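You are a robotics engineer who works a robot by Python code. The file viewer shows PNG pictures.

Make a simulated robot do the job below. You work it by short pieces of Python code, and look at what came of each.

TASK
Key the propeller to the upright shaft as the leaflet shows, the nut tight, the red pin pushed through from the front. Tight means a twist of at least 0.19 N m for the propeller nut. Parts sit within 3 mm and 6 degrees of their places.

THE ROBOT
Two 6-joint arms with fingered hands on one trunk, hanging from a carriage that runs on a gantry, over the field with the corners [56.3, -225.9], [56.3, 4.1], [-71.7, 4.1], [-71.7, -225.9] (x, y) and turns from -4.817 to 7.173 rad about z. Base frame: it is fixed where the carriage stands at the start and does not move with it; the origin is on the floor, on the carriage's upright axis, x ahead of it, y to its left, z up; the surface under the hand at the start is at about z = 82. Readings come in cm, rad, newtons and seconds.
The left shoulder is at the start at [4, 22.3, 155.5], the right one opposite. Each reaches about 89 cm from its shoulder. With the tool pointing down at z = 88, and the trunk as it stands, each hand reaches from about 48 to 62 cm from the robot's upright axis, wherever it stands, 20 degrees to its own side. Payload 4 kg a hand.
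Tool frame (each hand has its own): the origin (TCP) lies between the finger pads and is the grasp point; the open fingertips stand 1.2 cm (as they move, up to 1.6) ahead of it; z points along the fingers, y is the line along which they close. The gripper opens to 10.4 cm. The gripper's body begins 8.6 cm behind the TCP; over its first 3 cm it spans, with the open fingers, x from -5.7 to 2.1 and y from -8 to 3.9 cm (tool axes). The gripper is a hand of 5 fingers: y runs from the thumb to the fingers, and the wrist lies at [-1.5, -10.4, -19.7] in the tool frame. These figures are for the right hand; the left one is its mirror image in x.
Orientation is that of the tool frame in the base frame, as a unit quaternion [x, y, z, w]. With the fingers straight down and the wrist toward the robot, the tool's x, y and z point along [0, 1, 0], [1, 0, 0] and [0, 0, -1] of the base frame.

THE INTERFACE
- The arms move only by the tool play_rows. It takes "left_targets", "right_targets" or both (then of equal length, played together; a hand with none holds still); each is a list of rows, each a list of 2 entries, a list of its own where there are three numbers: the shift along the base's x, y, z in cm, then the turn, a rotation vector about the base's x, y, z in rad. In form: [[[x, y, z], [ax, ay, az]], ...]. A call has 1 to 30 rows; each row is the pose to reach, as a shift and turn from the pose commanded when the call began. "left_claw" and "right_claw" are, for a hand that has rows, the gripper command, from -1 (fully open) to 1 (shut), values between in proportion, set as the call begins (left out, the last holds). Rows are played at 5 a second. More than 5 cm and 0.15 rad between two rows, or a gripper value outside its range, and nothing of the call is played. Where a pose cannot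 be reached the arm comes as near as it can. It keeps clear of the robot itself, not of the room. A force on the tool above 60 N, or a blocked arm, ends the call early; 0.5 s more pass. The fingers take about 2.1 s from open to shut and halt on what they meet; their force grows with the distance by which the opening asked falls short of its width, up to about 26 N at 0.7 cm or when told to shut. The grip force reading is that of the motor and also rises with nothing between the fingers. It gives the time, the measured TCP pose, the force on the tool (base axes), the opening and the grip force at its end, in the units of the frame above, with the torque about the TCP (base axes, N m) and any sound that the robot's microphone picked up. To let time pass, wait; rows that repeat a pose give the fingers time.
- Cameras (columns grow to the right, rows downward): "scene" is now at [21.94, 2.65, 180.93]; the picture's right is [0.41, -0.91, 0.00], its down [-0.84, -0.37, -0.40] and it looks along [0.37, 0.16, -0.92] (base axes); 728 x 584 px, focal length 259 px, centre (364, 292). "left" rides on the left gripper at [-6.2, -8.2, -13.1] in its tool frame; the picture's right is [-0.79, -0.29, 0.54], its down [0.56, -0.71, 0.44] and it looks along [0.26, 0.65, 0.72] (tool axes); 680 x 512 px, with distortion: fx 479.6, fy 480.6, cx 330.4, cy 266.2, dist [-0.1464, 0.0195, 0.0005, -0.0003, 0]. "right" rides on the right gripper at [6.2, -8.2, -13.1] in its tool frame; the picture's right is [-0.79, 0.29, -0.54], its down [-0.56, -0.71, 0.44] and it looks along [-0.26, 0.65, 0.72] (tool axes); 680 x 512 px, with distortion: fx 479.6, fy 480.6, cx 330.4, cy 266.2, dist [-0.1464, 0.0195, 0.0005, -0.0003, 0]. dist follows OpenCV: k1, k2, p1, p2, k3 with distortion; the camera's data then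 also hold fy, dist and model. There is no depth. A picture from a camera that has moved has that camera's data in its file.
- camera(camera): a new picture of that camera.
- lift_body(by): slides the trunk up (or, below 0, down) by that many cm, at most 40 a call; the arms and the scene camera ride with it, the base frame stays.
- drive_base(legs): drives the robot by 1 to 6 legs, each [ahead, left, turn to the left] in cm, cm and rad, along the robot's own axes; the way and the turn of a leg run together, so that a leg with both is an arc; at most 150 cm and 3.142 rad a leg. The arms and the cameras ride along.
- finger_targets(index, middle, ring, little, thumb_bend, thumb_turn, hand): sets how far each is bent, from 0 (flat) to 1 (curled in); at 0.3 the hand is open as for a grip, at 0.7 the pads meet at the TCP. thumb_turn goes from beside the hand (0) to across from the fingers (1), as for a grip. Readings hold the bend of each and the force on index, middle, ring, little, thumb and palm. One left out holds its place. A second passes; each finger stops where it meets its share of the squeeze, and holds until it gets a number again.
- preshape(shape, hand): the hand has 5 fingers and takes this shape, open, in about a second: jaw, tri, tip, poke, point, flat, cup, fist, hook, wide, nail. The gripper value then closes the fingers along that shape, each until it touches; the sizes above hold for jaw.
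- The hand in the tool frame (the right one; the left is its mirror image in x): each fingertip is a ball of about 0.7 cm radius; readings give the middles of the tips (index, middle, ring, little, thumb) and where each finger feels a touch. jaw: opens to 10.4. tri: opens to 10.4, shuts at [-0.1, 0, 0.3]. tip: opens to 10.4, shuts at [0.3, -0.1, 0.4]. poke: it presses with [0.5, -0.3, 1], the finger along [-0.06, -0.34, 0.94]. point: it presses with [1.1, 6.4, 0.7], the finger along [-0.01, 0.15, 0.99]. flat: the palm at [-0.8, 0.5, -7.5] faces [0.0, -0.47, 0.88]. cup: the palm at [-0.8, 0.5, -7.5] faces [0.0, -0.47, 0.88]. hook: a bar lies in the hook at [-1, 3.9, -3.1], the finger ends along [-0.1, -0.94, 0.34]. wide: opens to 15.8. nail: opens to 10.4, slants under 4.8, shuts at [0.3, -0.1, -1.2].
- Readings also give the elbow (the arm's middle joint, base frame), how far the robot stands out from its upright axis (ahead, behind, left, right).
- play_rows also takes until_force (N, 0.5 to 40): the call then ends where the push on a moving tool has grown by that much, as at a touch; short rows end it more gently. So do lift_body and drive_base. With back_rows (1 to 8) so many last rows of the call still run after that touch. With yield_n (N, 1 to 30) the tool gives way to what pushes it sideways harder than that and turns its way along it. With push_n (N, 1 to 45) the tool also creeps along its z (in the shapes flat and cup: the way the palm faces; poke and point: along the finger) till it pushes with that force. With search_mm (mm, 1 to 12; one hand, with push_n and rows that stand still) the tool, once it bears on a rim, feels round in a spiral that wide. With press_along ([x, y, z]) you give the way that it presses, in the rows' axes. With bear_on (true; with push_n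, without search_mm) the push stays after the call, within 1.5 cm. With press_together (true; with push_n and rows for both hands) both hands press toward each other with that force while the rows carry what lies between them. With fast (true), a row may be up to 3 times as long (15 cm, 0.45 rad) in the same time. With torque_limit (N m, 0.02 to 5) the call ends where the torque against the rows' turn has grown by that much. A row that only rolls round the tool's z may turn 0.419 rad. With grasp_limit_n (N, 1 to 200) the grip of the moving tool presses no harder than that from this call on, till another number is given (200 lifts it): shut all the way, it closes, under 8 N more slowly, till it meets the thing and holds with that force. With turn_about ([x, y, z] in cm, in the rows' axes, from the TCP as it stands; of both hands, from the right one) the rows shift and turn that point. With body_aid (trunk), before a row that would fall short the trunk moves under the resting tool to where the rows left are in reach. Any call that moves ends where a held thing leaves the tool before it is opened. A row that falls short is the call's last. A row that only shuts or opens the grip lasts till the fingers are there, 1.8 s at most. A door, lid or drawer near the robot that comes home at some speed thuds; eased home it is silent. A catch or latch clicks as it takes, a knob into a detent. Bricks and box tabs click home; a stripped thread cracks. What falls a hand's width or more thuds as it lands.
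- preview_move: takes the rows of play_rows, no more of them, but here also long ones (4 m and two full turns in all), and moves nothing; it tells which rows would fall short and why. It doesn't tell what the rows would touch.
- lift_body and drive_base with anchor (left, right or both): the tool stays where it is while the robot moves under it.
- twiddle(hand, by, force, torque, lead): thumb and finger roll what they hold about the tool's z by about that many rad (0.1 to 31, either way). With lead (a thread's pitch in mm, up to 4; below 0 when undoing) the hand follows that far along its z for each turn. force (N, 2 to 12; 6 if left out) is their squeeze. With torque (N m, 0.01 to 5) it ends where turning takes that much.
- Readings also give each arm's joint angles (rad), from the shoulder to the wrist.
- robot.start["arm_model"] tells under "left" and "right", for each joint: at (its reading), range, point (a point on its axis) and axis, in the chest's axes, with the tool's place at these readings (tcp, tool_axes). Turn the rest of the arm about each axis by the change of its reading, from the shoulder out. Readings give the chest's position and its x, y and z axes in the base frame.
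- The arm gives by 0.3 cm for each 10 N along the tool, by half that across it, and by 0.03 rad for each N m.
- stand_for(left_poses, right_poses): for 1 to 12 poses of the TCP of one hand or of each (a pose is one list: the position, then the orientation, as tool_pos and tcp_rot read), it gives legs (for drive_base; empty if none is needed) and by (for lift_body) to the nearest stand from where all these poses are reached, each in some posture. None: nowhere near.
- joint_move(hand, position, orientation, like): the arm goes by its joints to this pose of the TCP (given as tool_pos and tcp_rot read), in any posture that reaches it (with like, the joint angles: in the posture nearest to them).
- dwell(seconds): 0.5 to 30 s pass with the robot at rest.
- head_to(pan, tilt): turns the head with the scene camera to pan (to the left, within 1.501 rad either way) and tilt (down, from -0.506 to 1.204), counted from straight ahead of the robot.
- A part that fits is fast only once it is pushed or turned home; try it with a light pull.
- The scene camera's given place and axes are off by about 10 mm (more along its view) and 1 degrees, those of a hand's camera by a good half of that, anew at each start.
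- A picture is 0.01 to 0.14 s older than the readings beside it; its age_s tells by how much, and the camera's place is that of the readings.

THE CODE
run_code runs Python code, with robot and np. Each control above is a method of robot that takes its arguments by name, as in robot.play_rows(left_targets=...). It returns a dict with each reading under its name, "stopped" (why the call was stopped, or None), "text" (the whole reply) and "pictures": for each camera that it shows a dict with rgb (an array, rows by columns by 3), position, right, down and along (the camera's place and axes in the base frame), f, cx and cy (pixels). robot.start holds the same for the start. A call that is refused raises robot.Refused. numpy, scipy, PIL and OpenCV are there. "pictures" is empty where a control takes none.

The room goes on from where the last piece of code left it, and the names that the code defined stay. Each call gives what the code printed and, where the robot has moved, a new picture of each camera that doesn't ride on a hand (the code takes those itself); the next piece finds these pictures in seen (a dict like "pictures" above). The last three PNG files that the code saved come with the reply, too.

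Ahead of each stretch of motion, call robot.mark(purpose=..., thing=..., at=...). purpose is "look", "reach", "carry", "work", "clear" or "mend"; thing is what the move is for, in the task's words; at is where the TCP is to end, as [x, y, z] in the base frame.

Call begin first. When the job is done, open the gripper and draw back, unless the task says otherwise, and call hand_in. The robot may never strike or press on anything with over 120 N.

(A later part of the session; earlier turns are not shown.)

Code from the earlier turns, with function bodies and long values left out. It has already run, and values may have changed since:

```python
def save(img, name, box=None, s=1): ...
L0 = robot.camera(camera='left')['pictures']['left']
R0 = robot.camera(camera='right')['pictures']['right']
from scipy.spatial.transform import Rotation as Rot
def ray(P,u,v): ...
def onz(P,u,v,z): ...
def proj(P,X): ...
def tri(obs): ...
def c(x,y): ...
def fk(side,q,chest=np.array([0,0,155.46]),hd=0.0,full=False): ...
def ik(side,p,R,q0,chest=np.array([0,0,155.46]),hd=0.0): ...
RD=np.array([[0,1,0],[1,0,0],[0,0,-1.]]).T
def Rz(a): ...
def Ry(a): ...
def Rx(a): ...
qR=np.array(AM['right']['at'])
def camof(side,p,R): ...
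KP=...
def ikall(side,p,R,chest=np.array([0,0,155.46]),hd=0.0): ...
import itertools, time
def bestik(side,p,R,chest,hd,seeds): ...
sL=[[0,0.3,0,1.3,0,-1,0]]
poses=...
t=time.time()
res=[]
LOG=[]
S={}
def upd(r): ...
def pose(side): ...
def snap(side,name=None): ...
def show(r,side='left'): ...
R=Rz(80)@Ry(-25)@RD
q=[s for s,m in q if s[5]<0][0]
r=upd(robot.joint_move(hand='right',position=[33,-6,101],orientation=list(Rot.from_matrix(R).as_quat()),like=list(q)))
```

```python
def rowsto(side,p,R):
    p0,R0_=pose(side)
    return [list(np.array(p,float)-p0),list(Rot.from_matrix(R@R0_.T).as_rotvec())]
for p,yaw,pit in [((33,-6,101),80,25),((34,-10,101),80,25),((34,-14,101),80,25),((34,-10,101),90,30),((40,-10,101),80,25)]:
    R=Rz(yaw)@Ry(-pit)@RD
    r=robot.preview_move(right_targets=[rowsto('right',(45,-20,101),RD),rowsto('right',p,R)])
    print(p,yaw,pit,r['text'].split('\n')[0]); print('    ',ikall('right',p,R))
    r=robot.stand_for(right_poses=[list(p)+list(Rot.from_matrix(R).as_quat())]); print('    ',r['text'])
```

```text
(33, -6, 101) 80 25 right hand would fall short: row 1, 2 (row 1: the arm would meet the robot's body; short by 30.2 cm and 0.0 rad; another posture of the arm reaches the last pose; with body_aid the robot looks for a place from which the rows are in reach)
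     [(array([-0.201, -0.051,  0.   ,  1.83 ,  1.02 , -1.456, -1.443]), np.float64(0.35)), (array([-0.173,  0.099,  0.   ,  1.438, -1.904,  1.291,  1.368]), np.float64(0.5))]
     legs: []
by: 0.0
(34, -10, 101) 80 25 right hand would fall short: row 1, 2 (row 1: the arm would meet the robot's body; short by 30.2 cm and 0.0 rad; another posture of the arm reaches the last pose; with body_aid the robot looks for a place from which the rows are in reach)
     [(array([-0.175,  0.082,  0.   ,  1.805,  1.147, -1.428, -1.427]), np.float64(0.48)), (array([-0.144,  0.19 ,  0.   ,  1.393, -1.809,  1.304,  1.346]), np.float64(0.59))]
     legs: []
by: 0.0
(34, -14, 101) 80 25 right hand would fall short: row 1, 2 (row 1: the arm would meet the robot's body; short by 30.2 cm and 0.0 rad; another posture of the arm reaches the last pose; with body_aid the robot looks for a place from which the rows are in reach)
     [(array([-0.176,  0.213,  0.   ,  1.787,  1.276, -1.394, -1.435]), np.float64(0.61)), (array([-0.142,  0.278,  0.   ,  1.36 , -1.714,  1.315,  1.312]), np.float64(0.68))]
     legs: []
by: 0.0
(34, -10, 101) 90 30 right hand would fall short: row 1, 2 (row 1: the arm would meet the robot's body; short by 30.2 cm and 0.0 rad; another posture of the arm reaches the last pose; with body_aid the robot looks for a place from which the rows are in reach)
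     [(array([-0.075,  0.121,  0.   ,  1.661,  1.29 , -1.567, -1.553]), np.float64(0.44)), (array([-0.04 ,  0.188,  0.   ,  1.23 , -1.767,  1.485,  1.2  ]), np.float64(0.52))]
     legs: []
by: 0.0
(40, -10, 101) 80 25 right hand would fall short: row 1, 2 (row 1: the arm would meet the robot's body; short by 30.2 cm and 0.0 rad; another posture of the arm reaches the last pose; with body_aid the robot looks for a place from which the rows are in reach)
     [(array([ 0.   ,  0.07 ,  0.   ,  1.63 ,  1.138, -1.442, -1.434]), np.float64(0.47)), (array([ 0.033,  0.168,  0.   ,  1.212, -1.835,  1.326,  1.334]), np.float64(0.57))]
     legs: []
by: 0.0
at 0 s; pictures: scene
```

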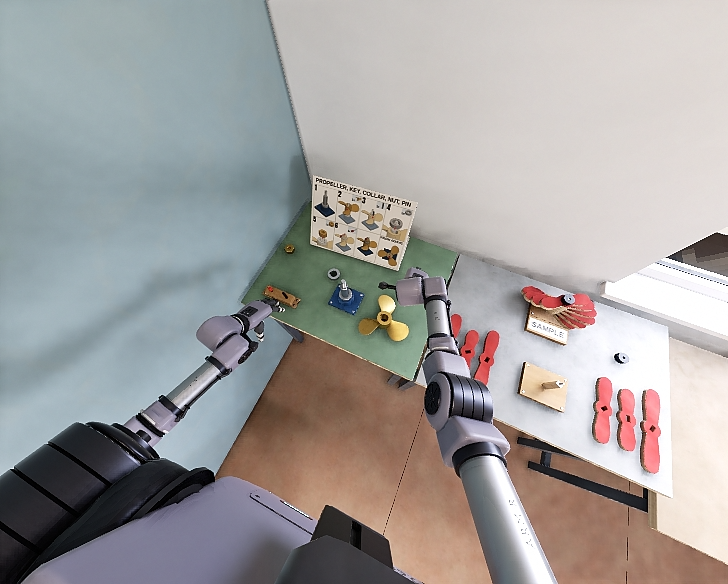

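```python
from scipy.spatial.transform import Slerp
def path(side,wps,step=4.5,rstep=0.14,start=None):
    """wps: list of (p,R); rows relative to commanded pose"""
    p0,R0_=start if start is not None else pose(side)
    rows=[];pp,RR=p0,R0_
    for p,R in wps:
        p=np.array(p,float)
        rv=Rot.from_matrix(R@RR.T).as_rotvec()
        n=max(1,int(np.ceil(max(np.linalg.norm(p-pp)/step,np.linalg.norm(rv)/rstep))))
        for i in range(1,n+1):
            Ri=Rot.from_rotvec(rv*i/n).as_matrix()@RR
            rows.append([[float(a) for a in pp+(p-pp)*i/n-p0],[float(a) for a in Rot.from_matrix(Ri@R0_.T).as_rotvec()]])
        pp,RR=p,R
    return rows
def track(side,rows,q=None,start=None,verbose=True):
    p0,R0_=start if start is not None else pose(side)
    q=np.array(S[side+'_joint angles']) if q is None else q
    ch=np.array(S['chest position']); ax=np.array(S['chest axes'])[0]; hd=np.arctan2(ax[1],ax[0])
    out=[]
    for d,rv in rows:
        q,e,mg=ik(side,p0+d,Rot.from_rotvec(rv).as_matrix()@R0_,q,ch,hd); out.append((q,e,mg))
        if verbose: print('   ',(p0+d).round(1),q.round(2),round(e,2),round(mg,2))
    return out
for wps in [[((62,-5,98),RD)],[((62,-15,100),RD)],[((60,-10,102),RD)],[((58,-20,100),RD),((45,-22,100),RD)]]:
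    rows=path('right',wps); r=robot.preview_move(right_targets=rows); print([w[0] for w in wps],r['text'].split('\n')[0]); track('right',rows)
```

```text
[(62, -5, 98)] every row is in reach
    [62.   1.8 98. ] [ 0.59 -0.28  0.    0.69  2.69  0.69 -2.8 ] 0.0 0.12
    [62.  -1.6 98. ] [ 0.54 -0.23  0.    0.8   2.8   0.72 -2.9 ] 0.0 0.07
    [62. -5. 98.] [ 0.5  -0.18  0.    0.87  2.86  0.74 -2.96] 0.26 0.0
[(62, -15, 100)] right hand would fall short: row 3, 4, 5 (row 3: joint 4 at its end (1 is at the shoulder); short by 2.1 cm and 0.017 rad; another posture of the arm reaches the last pose; with body_aid the robot looks for a place from which the rows are in reach)
    [62.   1.2 98.5] [ 0.57 -0.27  0.    0.75  2.72  0.71 -2.83] 0.0 0.13
    [62.  -2.9 98.8] [ 0.51 -0.21  0.    0.88  2.84  0.76 -2.95] 0.0 0.02
    [62.  -6.9 99.2] [ 0.47 -0.16  0.    0.97  2.86  0.8  -2.98] 0.85 0.0
    [ 62.  -11.   99.6] [ 0.44 -0.12  0.    1.04  2.86  0.84 -2.98] 1.92 0.0
    [ 62. -15. 100.] [ 0.43 -0.07  0.    1.08  2.86  0.86 -2.98] 2.99 0.0
[(60, -10, 102)] right hand would fall short: row 1, 2, 3, 4 (row 1: the arm would meet the robot's body; short by 3.2 cm and 0.0 rad; no clear posture reaches the last pose from here; it does with the tool turned by [0.192, 0.192, 0.0] rad about the base axes; with body_aid the robot looks for a place from which the rows are in reach)
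    [61.5  1.4 99.1] [ 0.53 -0.28  0.    0.82  2.72  0.75 -2.86] 0.0 0.12
    [ 61.   -2.4 100. ] [ 0.45 -0.23  0.    1.    2.83  0.82 -2.97] 0.0 0.03
    [ 60.5  -6.2 101. ] [ 0.4  -0.19  0.    1.13  2.86  0.89 -3.  ] 0.77 0.0
    [ 60. -10. 102.] [ 0.36 -0.15  0.    1.23  2.86  0.95 -3.  ] 1.84 0.0
[(58, -20, 100), (45, -22, 100)] right hand would fall short: row 1, 2, 3, 4, 5, 6, 7, 8, 9 (row 1: the arm would meet the robot's body; short by 2.9 cm and 0.0 rad; another posture of the arm reaches the last pose; with body_aid the robot looks for a place from which the rows are in reach)
    [61.4  1.  98.4] [ 0.53 -0.28  0.    0.81  2.73  0.73 -2.86] 0.0 0.13
    [60.7 -3.2 98.7] [ 0.44 -0.21  0.    0.97  2.85  0.79 -2.97] 0.0 0.01
    [60.  -7.4 99. ] [ 0.39 -0.17  0.    1.09  2.86  0.84 -3.  ] 0.98 0.0
    [ 59.3 -11.6  99.4] [ 0.34 -0.12  0.    1.18  2.86  0.88 -3.  ] 2.12 0.0
    [ 58.7 -15.8  99.7] [ 0.31 -0.07  0.    1.25  2.86  0.91 -3.  ] 3.26 0.0
    [ 58. -20. 100.] [ 0.28 -0.01  0.    1.31  2.86  0.93 -2.99] 4.42 0.0
    [ 53.7 -20.7 100. ] [ 0.14 -0.01  0.    1.49  2.86  0.97 -3.  ] 4.69 0.0
    [ 49.3 -21.3 100. ] [ 0.01 -0.    0.    1.65  2.86  0.99 -3.  ] 4.92 0.0
    [ 45. -22. 100.] [-0.12  0.01  0.    1.78  2.86  0.99 -2.99] 5.12 0.0
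at 0 s; pictures: scene
```

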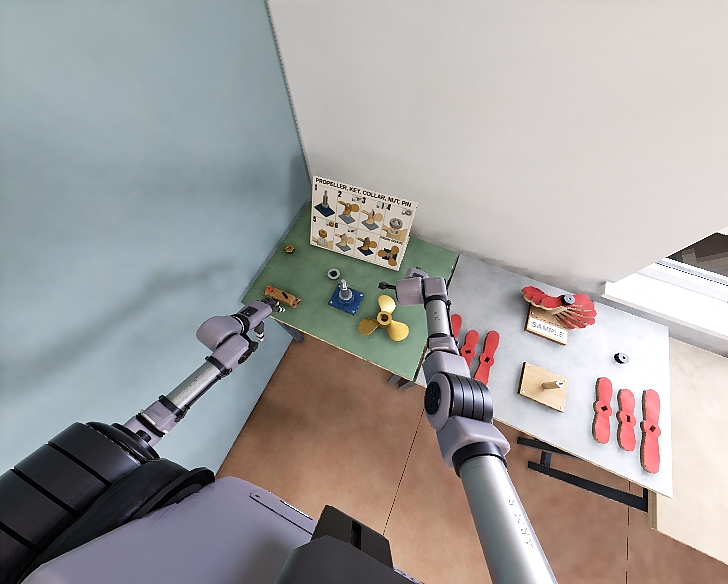

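```python
R=Rz(80)@Ry(-25)@RD
for p in [(34,-10,101),(34,-12,101),(34,-14,101)]:
    q=[s for s,m in ikall('right',p,R) if s[5]<0][0]
    robot.mark(purpose='clear',thing='propeller',at=list(p))
    try:
        r=upd(robot.joint_move(hand='right',position=list(p),orientation=list(Rot.from_matrix(R).as_quat()),like=list(q)))
        show(r,'right'); R1=snap('right'); break
    except robot.Refused as e: print(p,e)
```

```text
stopped: None
   time 3.2
   right_tool_pos [34.0, -9.97, 101.06]
   right_tcp_rot [0.084, 0.973, 0.214, 0.02]
   right_contact_force [-0.3, 0.1, 0.5]
   right_ft_torque [0.0, 0.02, 0.0]
   right_gripper_width 10.37
   right_grasp_force 0.0
   right_shape jaw
   right_bend [0.3, 0.3, 0.3, 0.3, 0.3, 0.98]
   right_finger forces [0.1, 0.0, 0.0, 0.1, 0.0, 0.1]
   right_fingertips [[1.06, 5.79, 0.34], [-0.97, 5.89, 0.42], [-3.1, 6.06, 0.05], [-5.54, 5.55, -1.76], [-0.02, -5.89, 0.28]]
   right_joint angles [-0.176, 0.08, 0.0, 1.803, 1.143, -1.428, -1.433]
   right_elbow [1.08, -24.81, 121.39]
   trunk travel left (down, up) [-72.8, 7.2]
   robot x, y, heading [0.23, -0.38, -0.002]
   stands out [41.0, 15.5, 49.1, 32.8]
   chest position [-0.03, 0.02, 155.44]
   chest axes [[1.0, 0.0, -0.0001], [0.0, 1.0, 0.0], [0.0001, 0.0, 1.0]]
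   head pan, tilt [0.421, 1.157]
at 3 s; pictures: scene, right2.png
```

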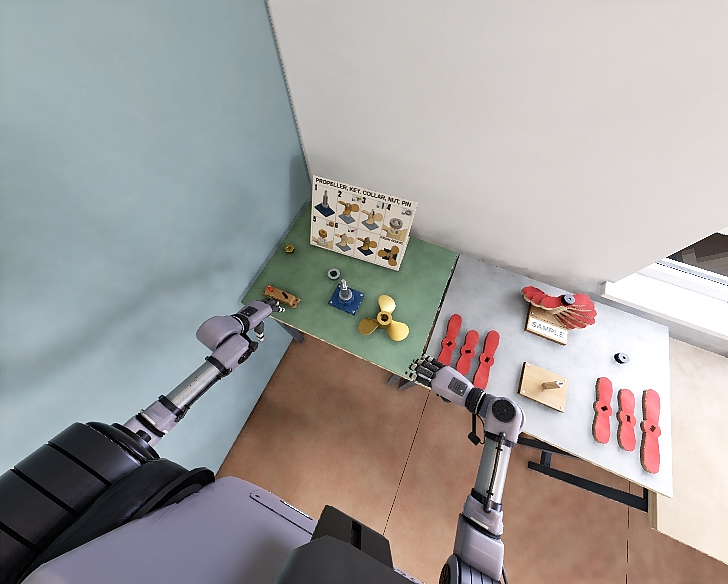

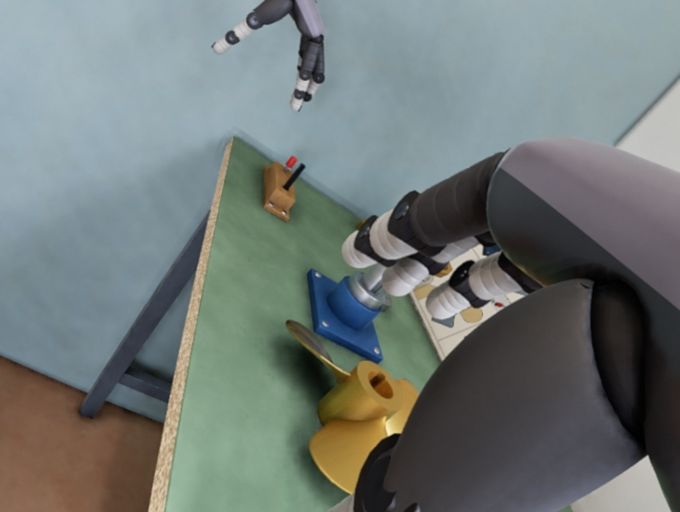

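```python
print(tri([(L0,468,143),(R1,324,324)]), tri([(L0,574,68),(R1,377,351)]))
save(R1['rgb'],'a.png',(250,130,450,500),3)
ch=np.array([20,-5,155.5])
for p,yaw,pit in [((51,38,110),0,0),((51,38,108),-20,20),((51,38,108),-25,25),((55,34,108),-20,25),((58,34,110),-20,22),((56,28,109),-10,20),((55,26,108),-20,0)]:
    R=Rz(yaw)@Ry(-pit)@RD
    P=camof('left',p,R)
    print(p,yaw,pit,'cam',P['position'],bestik('left',p,R,ch,0,sL))
    print('    ',{k:tuple(proj(P,v)[0].astype(int).tolist()) for k,v in KP.items()})
```

```text
(array([57.106, 31.446, 76.659]), [array([-0.6, -0.8]), array([-0.6,  0.1])]) (array([56.314, 20.331, 81.669]), [array([-17.5, -31.5]), array([-25.4,   2.8])])
(51, 38, 110) 0 0 cam [ 42.8  31.8 123.1] (np.float64(-0.03595951233199329), array([-1.011,  1.302,  0.   ,  2.081, -0.176, -0.501,  1.455]))
     {'lBL': (300, 333), 'lBR': (604, 93), 'lTL': (105, 128), 'lTR': (439, -169), 'shb': (604, 309), 'sht': (579, 218), 'hub': (818, 205), 'collar': (457, 318)}
(51, 38, 108) -20 20 cam [ 37.428  36.342 117.505] (np.float64(-0.12522469261303726), array([-0.877,  0.985,  0.   ,  1.856,  0.223,  0.133,  0.519]))
     {'lBL': (300, 499), 'lBR': (554, 211), 'lTL': (94, 292), 'lTR': (365, 28), 'shb': (607, 373), 'sht': (537, 245), 'hub': (772, 220), 'collar': (463, 438)}
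(51, 38, 108) -25 25 cam [ 36.627  37.861 116.407] (np.float64(0.18400507071295613), array([-0.968,  1.102,  0.   ,  1.915,  0.747,  0.271,  0.021]))
     {'lBL': (299, 547), 'lBR': (546, 248), 'lTL': (90, 332), 'lTR': (357, 78), 'shb': (608, 396), 'sht': (530, 263), 'hub': (759, 239), 'collar': (466, 474)}
(55, 34, 108) -20 25 cam [ 40.694  32.609 116.407] (np.float64(0.4023502962935439), array([-0.75 ,  0.847,  0.   ,  1.996,  0.67 , -0.055, -0.021]))
     {'lBL': (290, 580), 'lBR': (576, 270), 'lTL': (80, 348), 'lTR': (374, 73), 'shb': (631, 475), 'sht': (550, 341), 'hub': (824, 296), 'collar': (467, 531)}
(58, 34, 110) -20 22 cam [ 44.124  32.453 119.074] (np.float64(0.48792937721838747), array([-0.663,  0.881,  0.   ,  2.025,  0.623, -0.203,  0.085]))
     {'lBL': (308, 597), 'lBR': (593, 275), 'lTL': (82, 367), 'lTR': (385, 70), 'shb': (667, 502), 'sht': (609, 387), 'hub': (857, 317), 'collar': (494, 551)}
(56, 28, 109) -10 20 cam [ 42.923  24.01  118.505] (np.float64(0.3645724591442101), array([-0.624,  0.468,  0.   ,  2.149,  0.241, -0.487,  0.161]))
     {'lBL': (265, 550), 'lBR': (576, 279), 'lTL': (73, 331), 'lTR': (375, 52), 'shb': (568, 540), 'sht': (478, 448), 'hub': (816, 387), 'collar': (420, 542)}
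(55, 26, 108) -20 0 cam [ 45.174  22.978 121.1  ] (np.float64(0.30039070401376033), array([-0.426,  0.43 ,  0.   ,  2.213,  0.459, -1.094, -0.103]))
     {'lBL': (202, 512), 'lBR': (438, 196), 'lTL': (-60, 359), 'lTR': (208, -8), 'shb': (478, 441), 'sht': (398, 400), 'hub': (662, 273), 'collar': (347, 469)}
at 3 s; pictures: a.png
```

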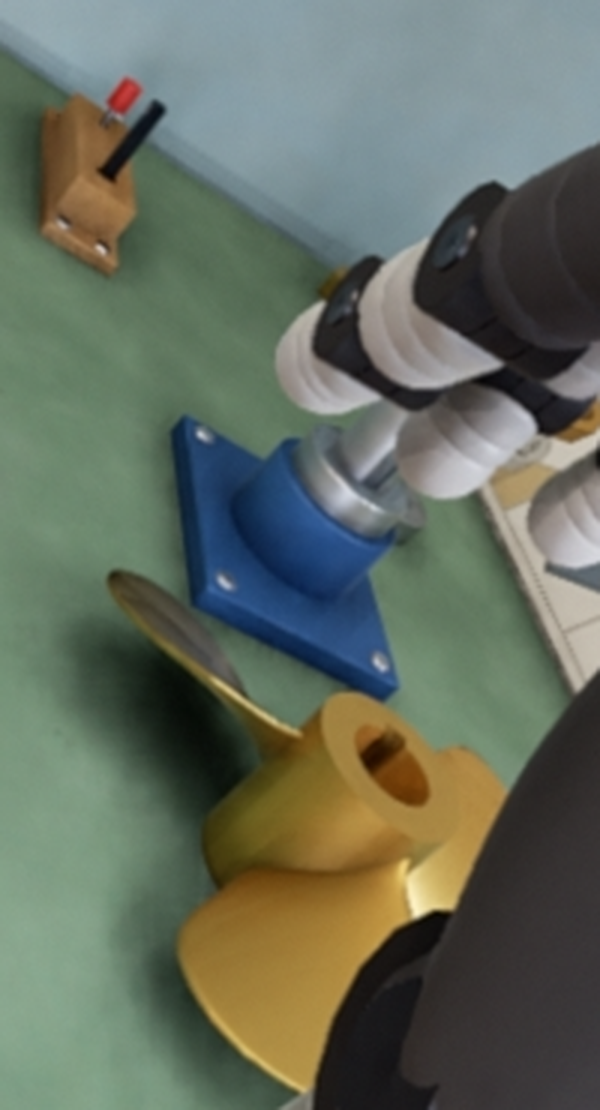

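```python
def okq(q,e,mg): return e<0.05 and mg>0.04 and q[1]>min(0.05,0.2-0.8*q[0]) and q[1]>-0.27
def yawrange(side,p,ch,hd,y0=-20):
    q0,e,mg=ik(side,np.array(p,float),Rz(y0)@RD,sL[0],ch,hd)
    if not okq(q0,e,mg): return None
    res=[]
    for sg in(-1,1):
        q=q0;y=y0
        while abs(y)<200:
            q2,e,mg=ik(side,np.array(p,float),Rz(y+sg*8)@RD,q,ch,hd)
            if not okq(q2,e,mg) or np.abs(q2-q).max()>0.7: break
            q=q2;y+=sg*8
        res.append(y)
    return res
t=time.time()
for x,y,z,hd in [(20,-5,155.5,0),(20,-15,155.5,0),(20,-20,155.5,0),(24,-20,155.5,0),(20,-25,155.5,0),(20,-15,162,0),(20,-10,155.5,-0.4),(25,-5,155.5,-0.6),(20,0,155.5,-0.6),(25,-15,160,-0.3)]:
    ch=np.array([x,y,z],float)
    print((x,y,z,hd),[yawrange('left',p,ch,hd) for p in [(54,9,87),(56.3,26.3,106),(56.3,26.3,93),(64.5,36.5,83),(46.5,48.5,88)]])
print(time.time()-t)
```

```text
(20, -5, 155.5, 0) [None, [-108, 12], [-164, 12], [-28, 76], [-68, 188]]
(20, -15, 155.5, 0) [None, [-116, 116], [-156, 172], None, None]
(20, -20, 155.5, 0) [[-164, -4], [-116, 116], [-132, 180], None, None]
(24, -20, 155.5, 0) [[-156, -4], [-124, 116], [-148, 180], None, None]
(20, -25, 155.5, 0) [[-156, 28], [-116, 124], [-76, 172], None, None]
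(20, -15, 162, 0) [None, [-124, 140], [-84, 156], None, None]
(20, -10, 155.5, -0.4) [[-188, -12], None, [-188, 148], [-20, 4], [-20, 4]]
(25, -5, 155.5, -0.6) [None, None, [-20, 124], [-60, -20], [-36, 52]]
(20, 0, 155.5, -0.6) [None, None, [-204, 132], [-68, -20], [-204, 44]]
(25, -15, 160, -0.3) [[-180, -12], None, [-172, -4], None, None]
25.5019474029541
at 3 s; pictures: none, as the robot has not moved
```

```python
for rel,yaw,pit in [((34,43,110),-10,20),((37,42,110),-10,20),((37,40,110),-5,20),((38,42,110),-15,18)]:
    R=Rz(yaw)@Ry(-pit)@RD
    rows=path('left',[(rel,R)])
    print(rel,yaw,pit, robot.preview_move(left_targets=rows)['text'].split('\n')[0]); track('left',rows)
    for d in ([0,0,0],[20,-16,0]):
        P=camof('left',np.array(rel)+d,R)
        print('    ',P['position'],{k:tuple(proj(P,v)[0].astype(int).tolist()) for k,v in KP.items()})
```

```text
(34, 43, 110) -10 20 left hand would fall short: row 3 (row 3: the arm can't take that pose from this posture; short by 2.5 cm and 0.087 rad; another posture of the arm reaches the last pose; with body_aid the robot looks for a place from which the rows are in reach)
    [ 32.2  43.  102.1] [-0.66  0.7   0.    1.91  0.31 -0.45  0.38] 0.0 0.5
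    [ 33.1  43.  106.1] [-0.76  0.83  0.    1.93  0.06 -0.25  0.7 ] 0.0 0.39
    [ 34.  43. 110.] [-0.79  0.96  0.    1.87 -0.46 -0.12  1.29] 1.71 0.36
     [ 20.923  39.01  119.505] {'lBL': (333, 351), 'lBR': (557, 147), 'lTL': (193, 183), 'lTR': (413, -10), 'shb': (555, 251), 'sht': (495, 147), 'hub': (702, 154), 'collar': (455, 303)}
     [ 40.923  23.01  119.505] {'lBL': (262, 542), 'lBR': (560, 283), 'lTL': (79, 332), 'lTR': (367, 66), 'shb': (543, 528), 'sht': (451, 440), 'hub': (778, 387), 'collar': (408, 533)}
(37, 42, 110) -10 20 every row is in reach
    [ 33.2  42.6 102.1] [-0.62  0.67  0.    1.91  0.34 -0.49  0.33] 0.0 0.54
    [ 35.1  42.3 106.1] [-0.67  0.78  0.    1.95  0.25 -0.35  0.47] 0.0 0.48
    [ 37.  42. 110.] [-0.72  0.88  0.    1.93 -0.07 -0.16  0.84] 0.0 0.43
     [ 23.923  38.01  119.505] {'lBL': (332, 368), 'lBR': (565, 156), 'lTL': (186, 194), 'lTR': (416, -8), 'shb': (566, 271), 'sht': (506, 162), 'hub': (722, 168), 'collar': (460, 322)}
     [ 43.923  22.01  119.505] {'lBL': (258, 571), 'lBR': (571, 303), 'lTL': (66, 354), 'lTR': (368, 74), 'shb': (556, 577), 'sht': (462, 500), 'hub': (808, 427), 'collar': (411, 570)}
(37, 40, 110) -5 20 every row is in reach
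    [ 33.2  42.  102.1] [-0.61  0.63  0.    1.92  0.28 -0.52  0.36] 0.0 0.54
    [ 35.1  41.  106.1] [-0.65  0.69  0.    1.98  0.15 -0.42  0.51] 0.0 0.5
    [ 37.  40. 110.] [-0.68  0.74  0.    2.01 -0.05 -0.32  0.73] 0.0 0.47
     [ 24.32   34.886 119.505] {'lBL': (338, 358), 'lBR': (586, 154), 'lTL': (200, 180), 'lTR': (438, -21), 'shb': (572, 280), 'sht': (511, 169), 'hub': (743, 181), 'collar': (465, 322)}
     [ 44.32   18.886 119.505] {'lBL': (253, 552), 'lBR': (576, 311), 'lTL': (76, 337), 'lTR': (379, 69), 'shb': (527, 593), 'sht': (423, 523), 'hub': (798, 469), 'collar': (394, 567)}
(38, 42, 110) -15 18 every row is in reach
    [ 33.   42.7 101.2] [-0.59  0.66  0.    1.9   0.39 -0.54  0.26] 0.0 0.56
    [ 34.7  42.5 104.1] [-0.62  0.75  0.    1.94  0.42 -0.45  0.28] 0.0 0.53
    [ 36.3  42.2 107. ] [-0.65  0.84  0.    1.97  0.43 -0.34  0.33] 0.0 0.5
    [ 38.  42. 110.] [-0.68  0.94  0.    1.98  0.39 -0.22  0.4 ] 0.0 0.47
     [ 24.952  39.077 119.925] {'lBL': (312, 382), 'lBR': (531, 159), 'lTL': (153, 212), 'lTR': (378, 1), 'shb': (543, 271), 'sht': (482, 166), 'hub': (687, 163), 'collar': (440, 328)}
     [ 44.952  23.077 119.925] {'lBL': (251, 597), 'lBR': (548, 303), 'lTL': (36, 384), 'lTR': (338, 83), 'shb': (562, 577), 'sht': (473, 510), 'hub': (794, 409), 'collar': (411, 583)}
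at 3 s; pictures: scene
```

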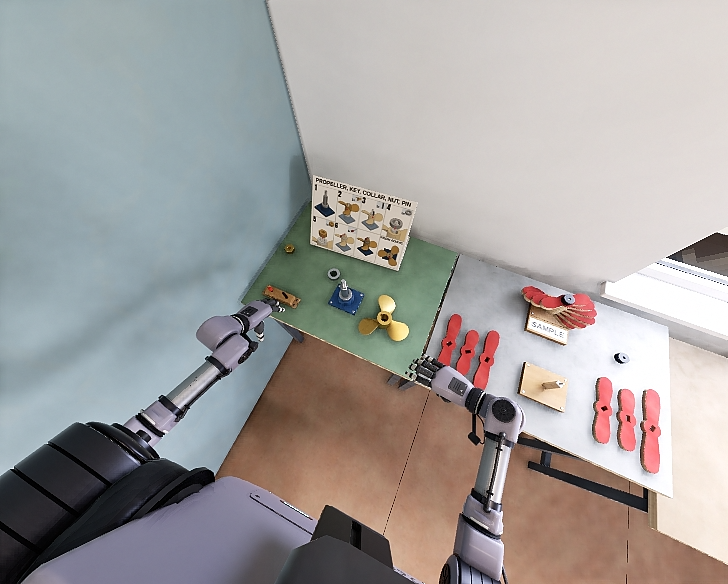

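```python
CMD={}
def go(side,wps,claw=None,step=4.5,rstep=0.14,hold=0,**kw):
    start=CMD.get(side) or pose(side)
    rows=path(side,wps,step,rstep,start)
    rows+= [rows[-1]]*hold
    a={side+'_targets':rows}
    if claw is not None: a[side+'_claw']=claw
    r=upd(robot.play_rows(**a,**kw))
    if r['stopped'] is None and not any(k in kw for k in('push_n','yield_n','until_force','torque_limit')): CMD[side]=(np.array(wps[-1][0],float),wps[-1][1])
    else: CMD[side]=None
    return r
def brief(r,side='left'):
    p,R=pose(side); e=Rot.from_matrix(R@RD.T).as_euler('ZYX',degrees=True)
    print('stopped:',r['stopped'],'| t',r['time'],'pos',p,'ypr',e.round(1),'F',r[side+'_contact_force'],'T',r[side+'_ft_torque'],'w',r[side+'_gripper_width'],'g',r[side+'_grasp_force'],'ff',r[side+'_finger forces'],'q',r[side+'_joint angles'])
    for k in r:
        if not k.startswith(('left_','right_')) and k not in('stopped','text','pictures','time','trunk travel left (down, up)','robot x, y, heading','stands out','chest position','chest axes','head pan, tilt'): print('   ',k,':',r[k])
robot.mark(purpose='reach',thing='propeller',at=[38,42,110])
r=go('left',[((38,42,110),Rz(-15)@Ry(-18)@RD)]); brief(r)
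L1=snap('left')
save(L1['rgb'],'a.png',(140,0,600,400),2.5)
```

```text
stopped: None | t 4.5 pos [ 38.07  41.87 109.88] ypr [-14.9 -17.9  -0.1] F [-0.7, -0.5, -0.7] T [0.02, -0.02, 0.03] w 10.4 g 0.1 ff [0.0, 0.0, 0.0, 0.0, 0.0, 0.0] q [-0.677, 0.932, 0.0, 1.981, 0.401, -0.229, 0.394]
    left joints allow a turn about the tool's z of : [0.0, -2.443]
at 4 s; pictures: scene, left3.png, a.png
```

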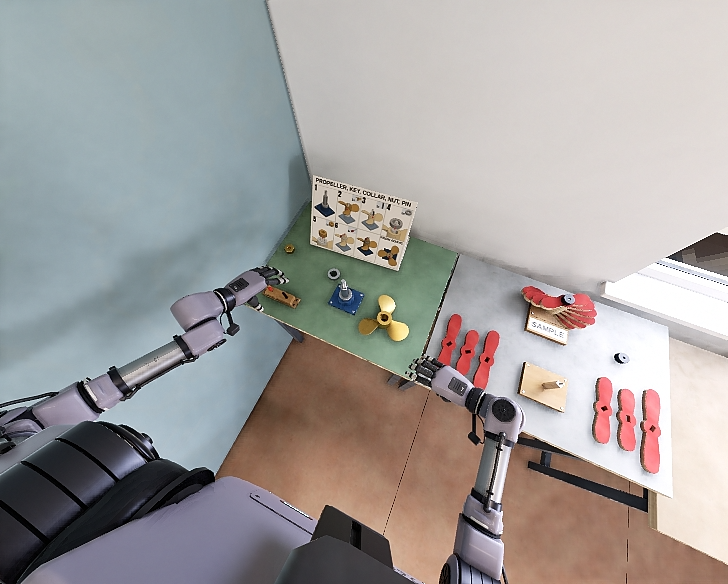

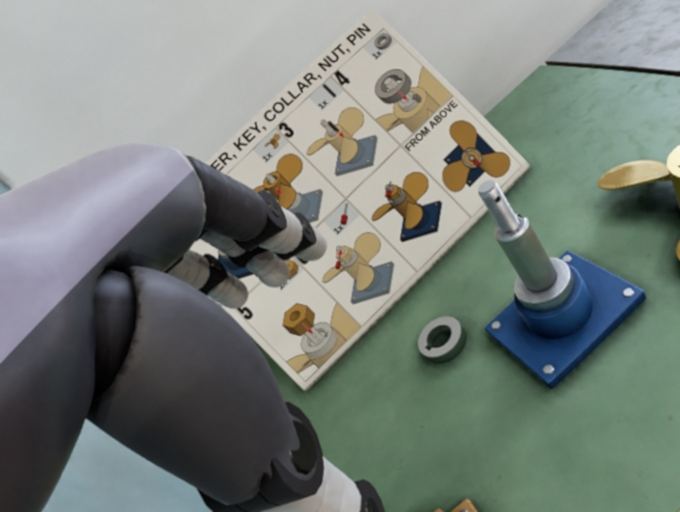

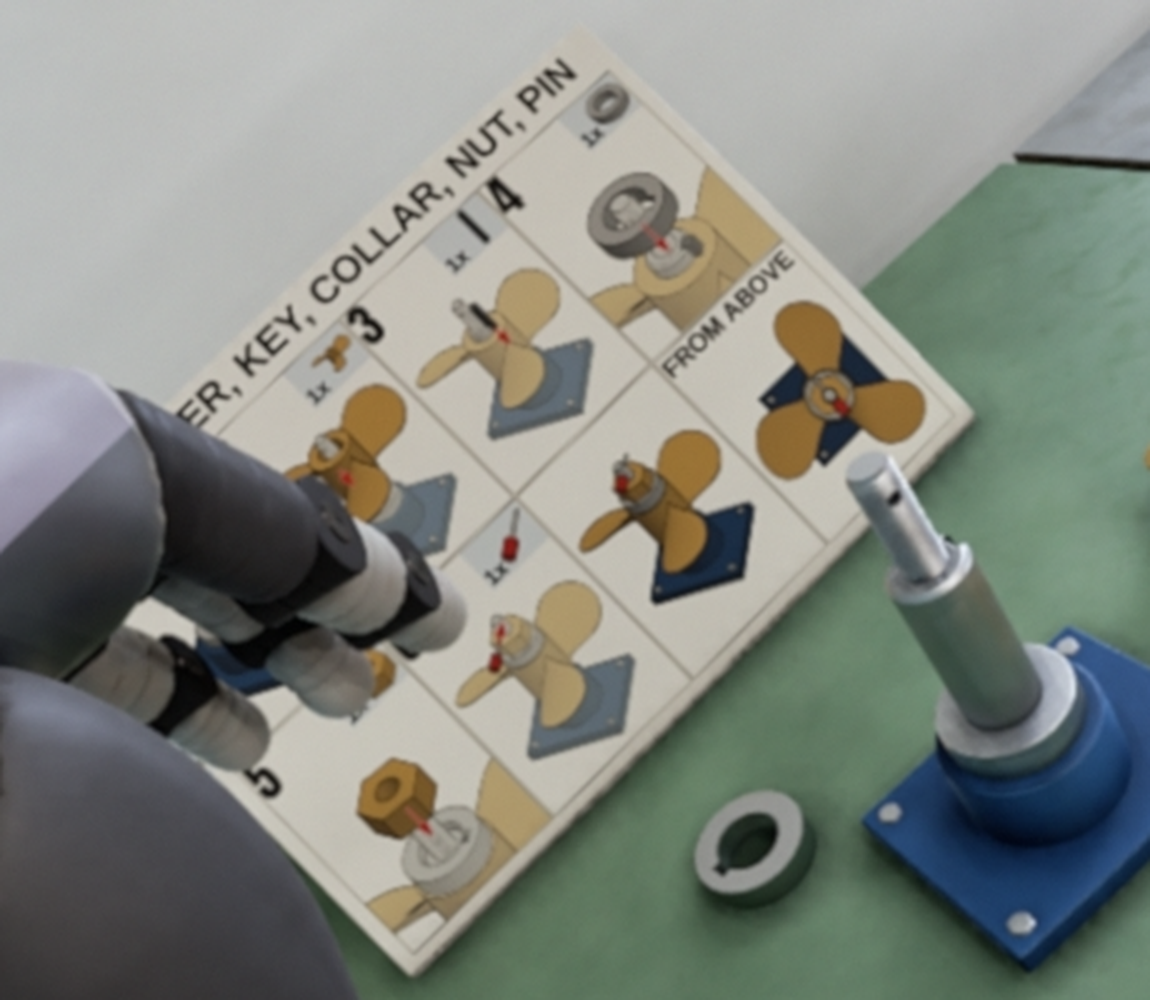

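```python
robot.mark(purpose='reach',thing='propeller',at=[58,26,110])
r=upd(robot.drive_base(legs=[[20,-16,0]])); CMD={}
brief(r); print(r['robot x, y, heading'],r['chest position'],r['chest axes'],r['right_tool_pos'])
L2=snap('left'); R2=snap('right')
save(L2['rgb'],'a.png',(180,60,600,460),2.5)
```

```text
stopped: None | t 6.6 pos [ 57.96  26.13 109.9 ] ypr [-14.7 -17.9  -0.2] F [0.4, 0.6, 0.3] T [0.01, -0.02, -0.05] w 10.4 g 0.1 ff [0.1, 0.0, 0.0, 0.0, 0.1, 0.0] q [-0.677, 0.93, 0.0, 1.979, 0.401, -0.229, 0.393]
[19.5, -15.8, -0.001] [20.05, -15.9, 155.47] [[1.0, -0.0001, 0.0001], [0.0001, 1.0, 0.0], [-0.0001, 0.0, 1.0]] [53.95, -25.86, 101.06]
at 7 s; pictures: scene, left4.png, right5.png, a.png
```

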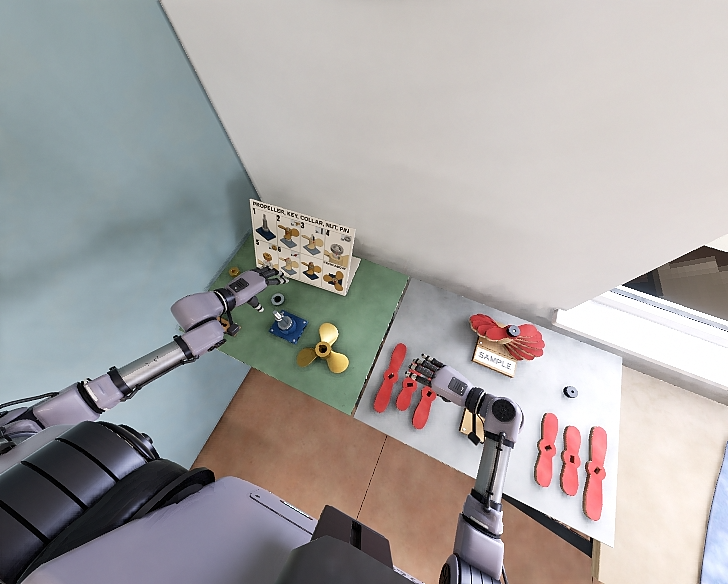

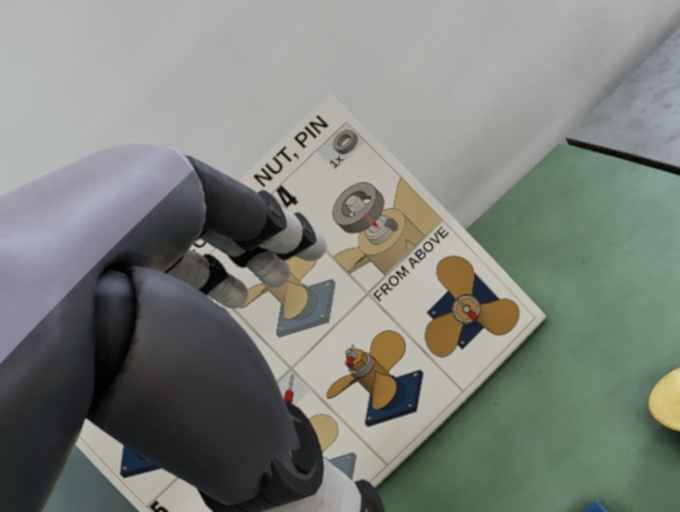

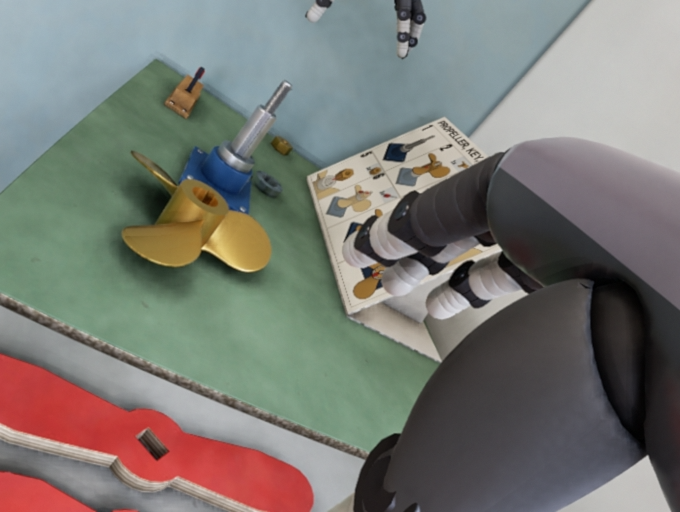

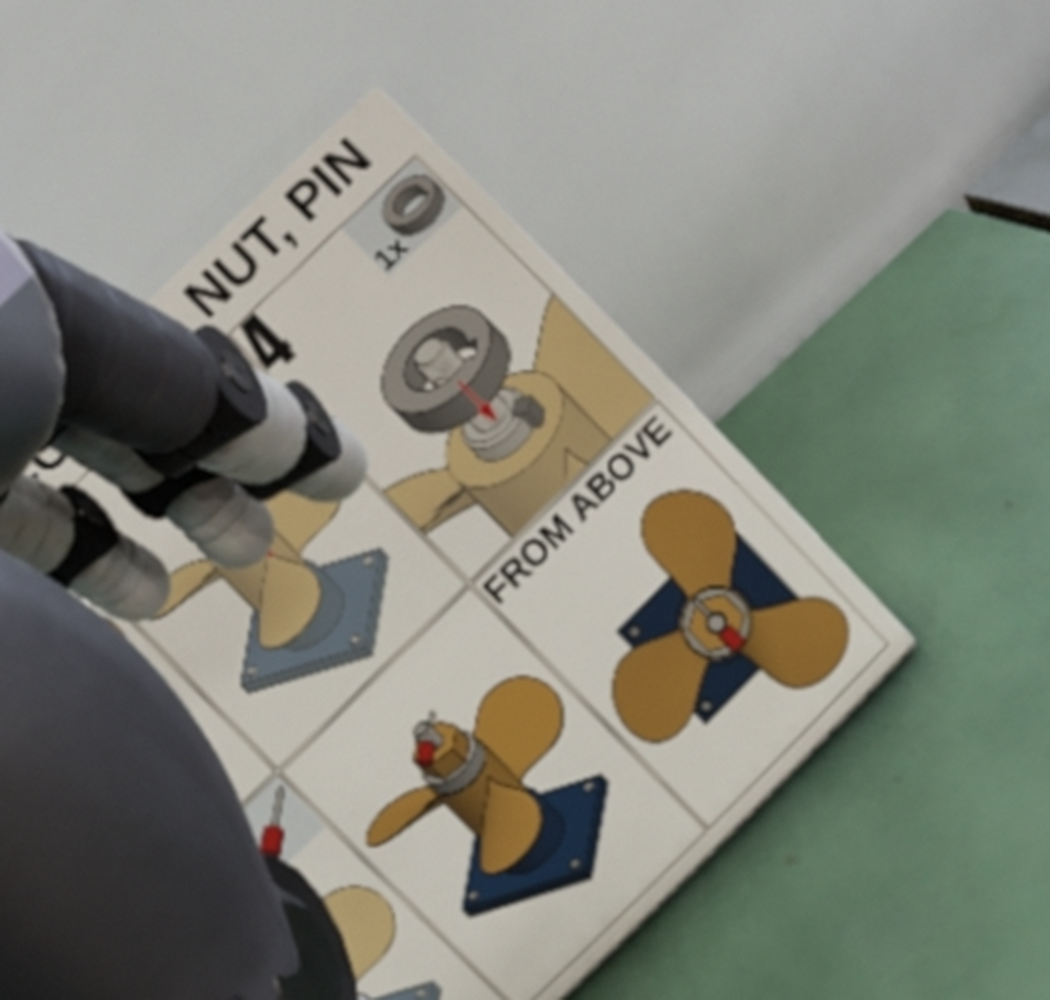

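```python
save(R2['rgb'],'a.png',(110,50,310,280),5)
save(L1['rgb'],'b.png',(400,160,660,400),4)
print(tri([(R1,378,381),(R2,205,196)]))
print(tri([(L1,488,187),(R2,287,85)]))
P1=seen['scene']; save(P1['rgb'],'c.png',(215,255,365,385),7)
```

```text
(array([52.213,  8.689, 87.863]), [array([-0.8,  0.8]), array([ 0.7, -0.7])])
(array([55.08 , 27.257, 98.886]), [array([-0.9, -0.9]), array([-0.7,  0.2])])
at 7 s; pictures: a.png, b.png, c.png
```

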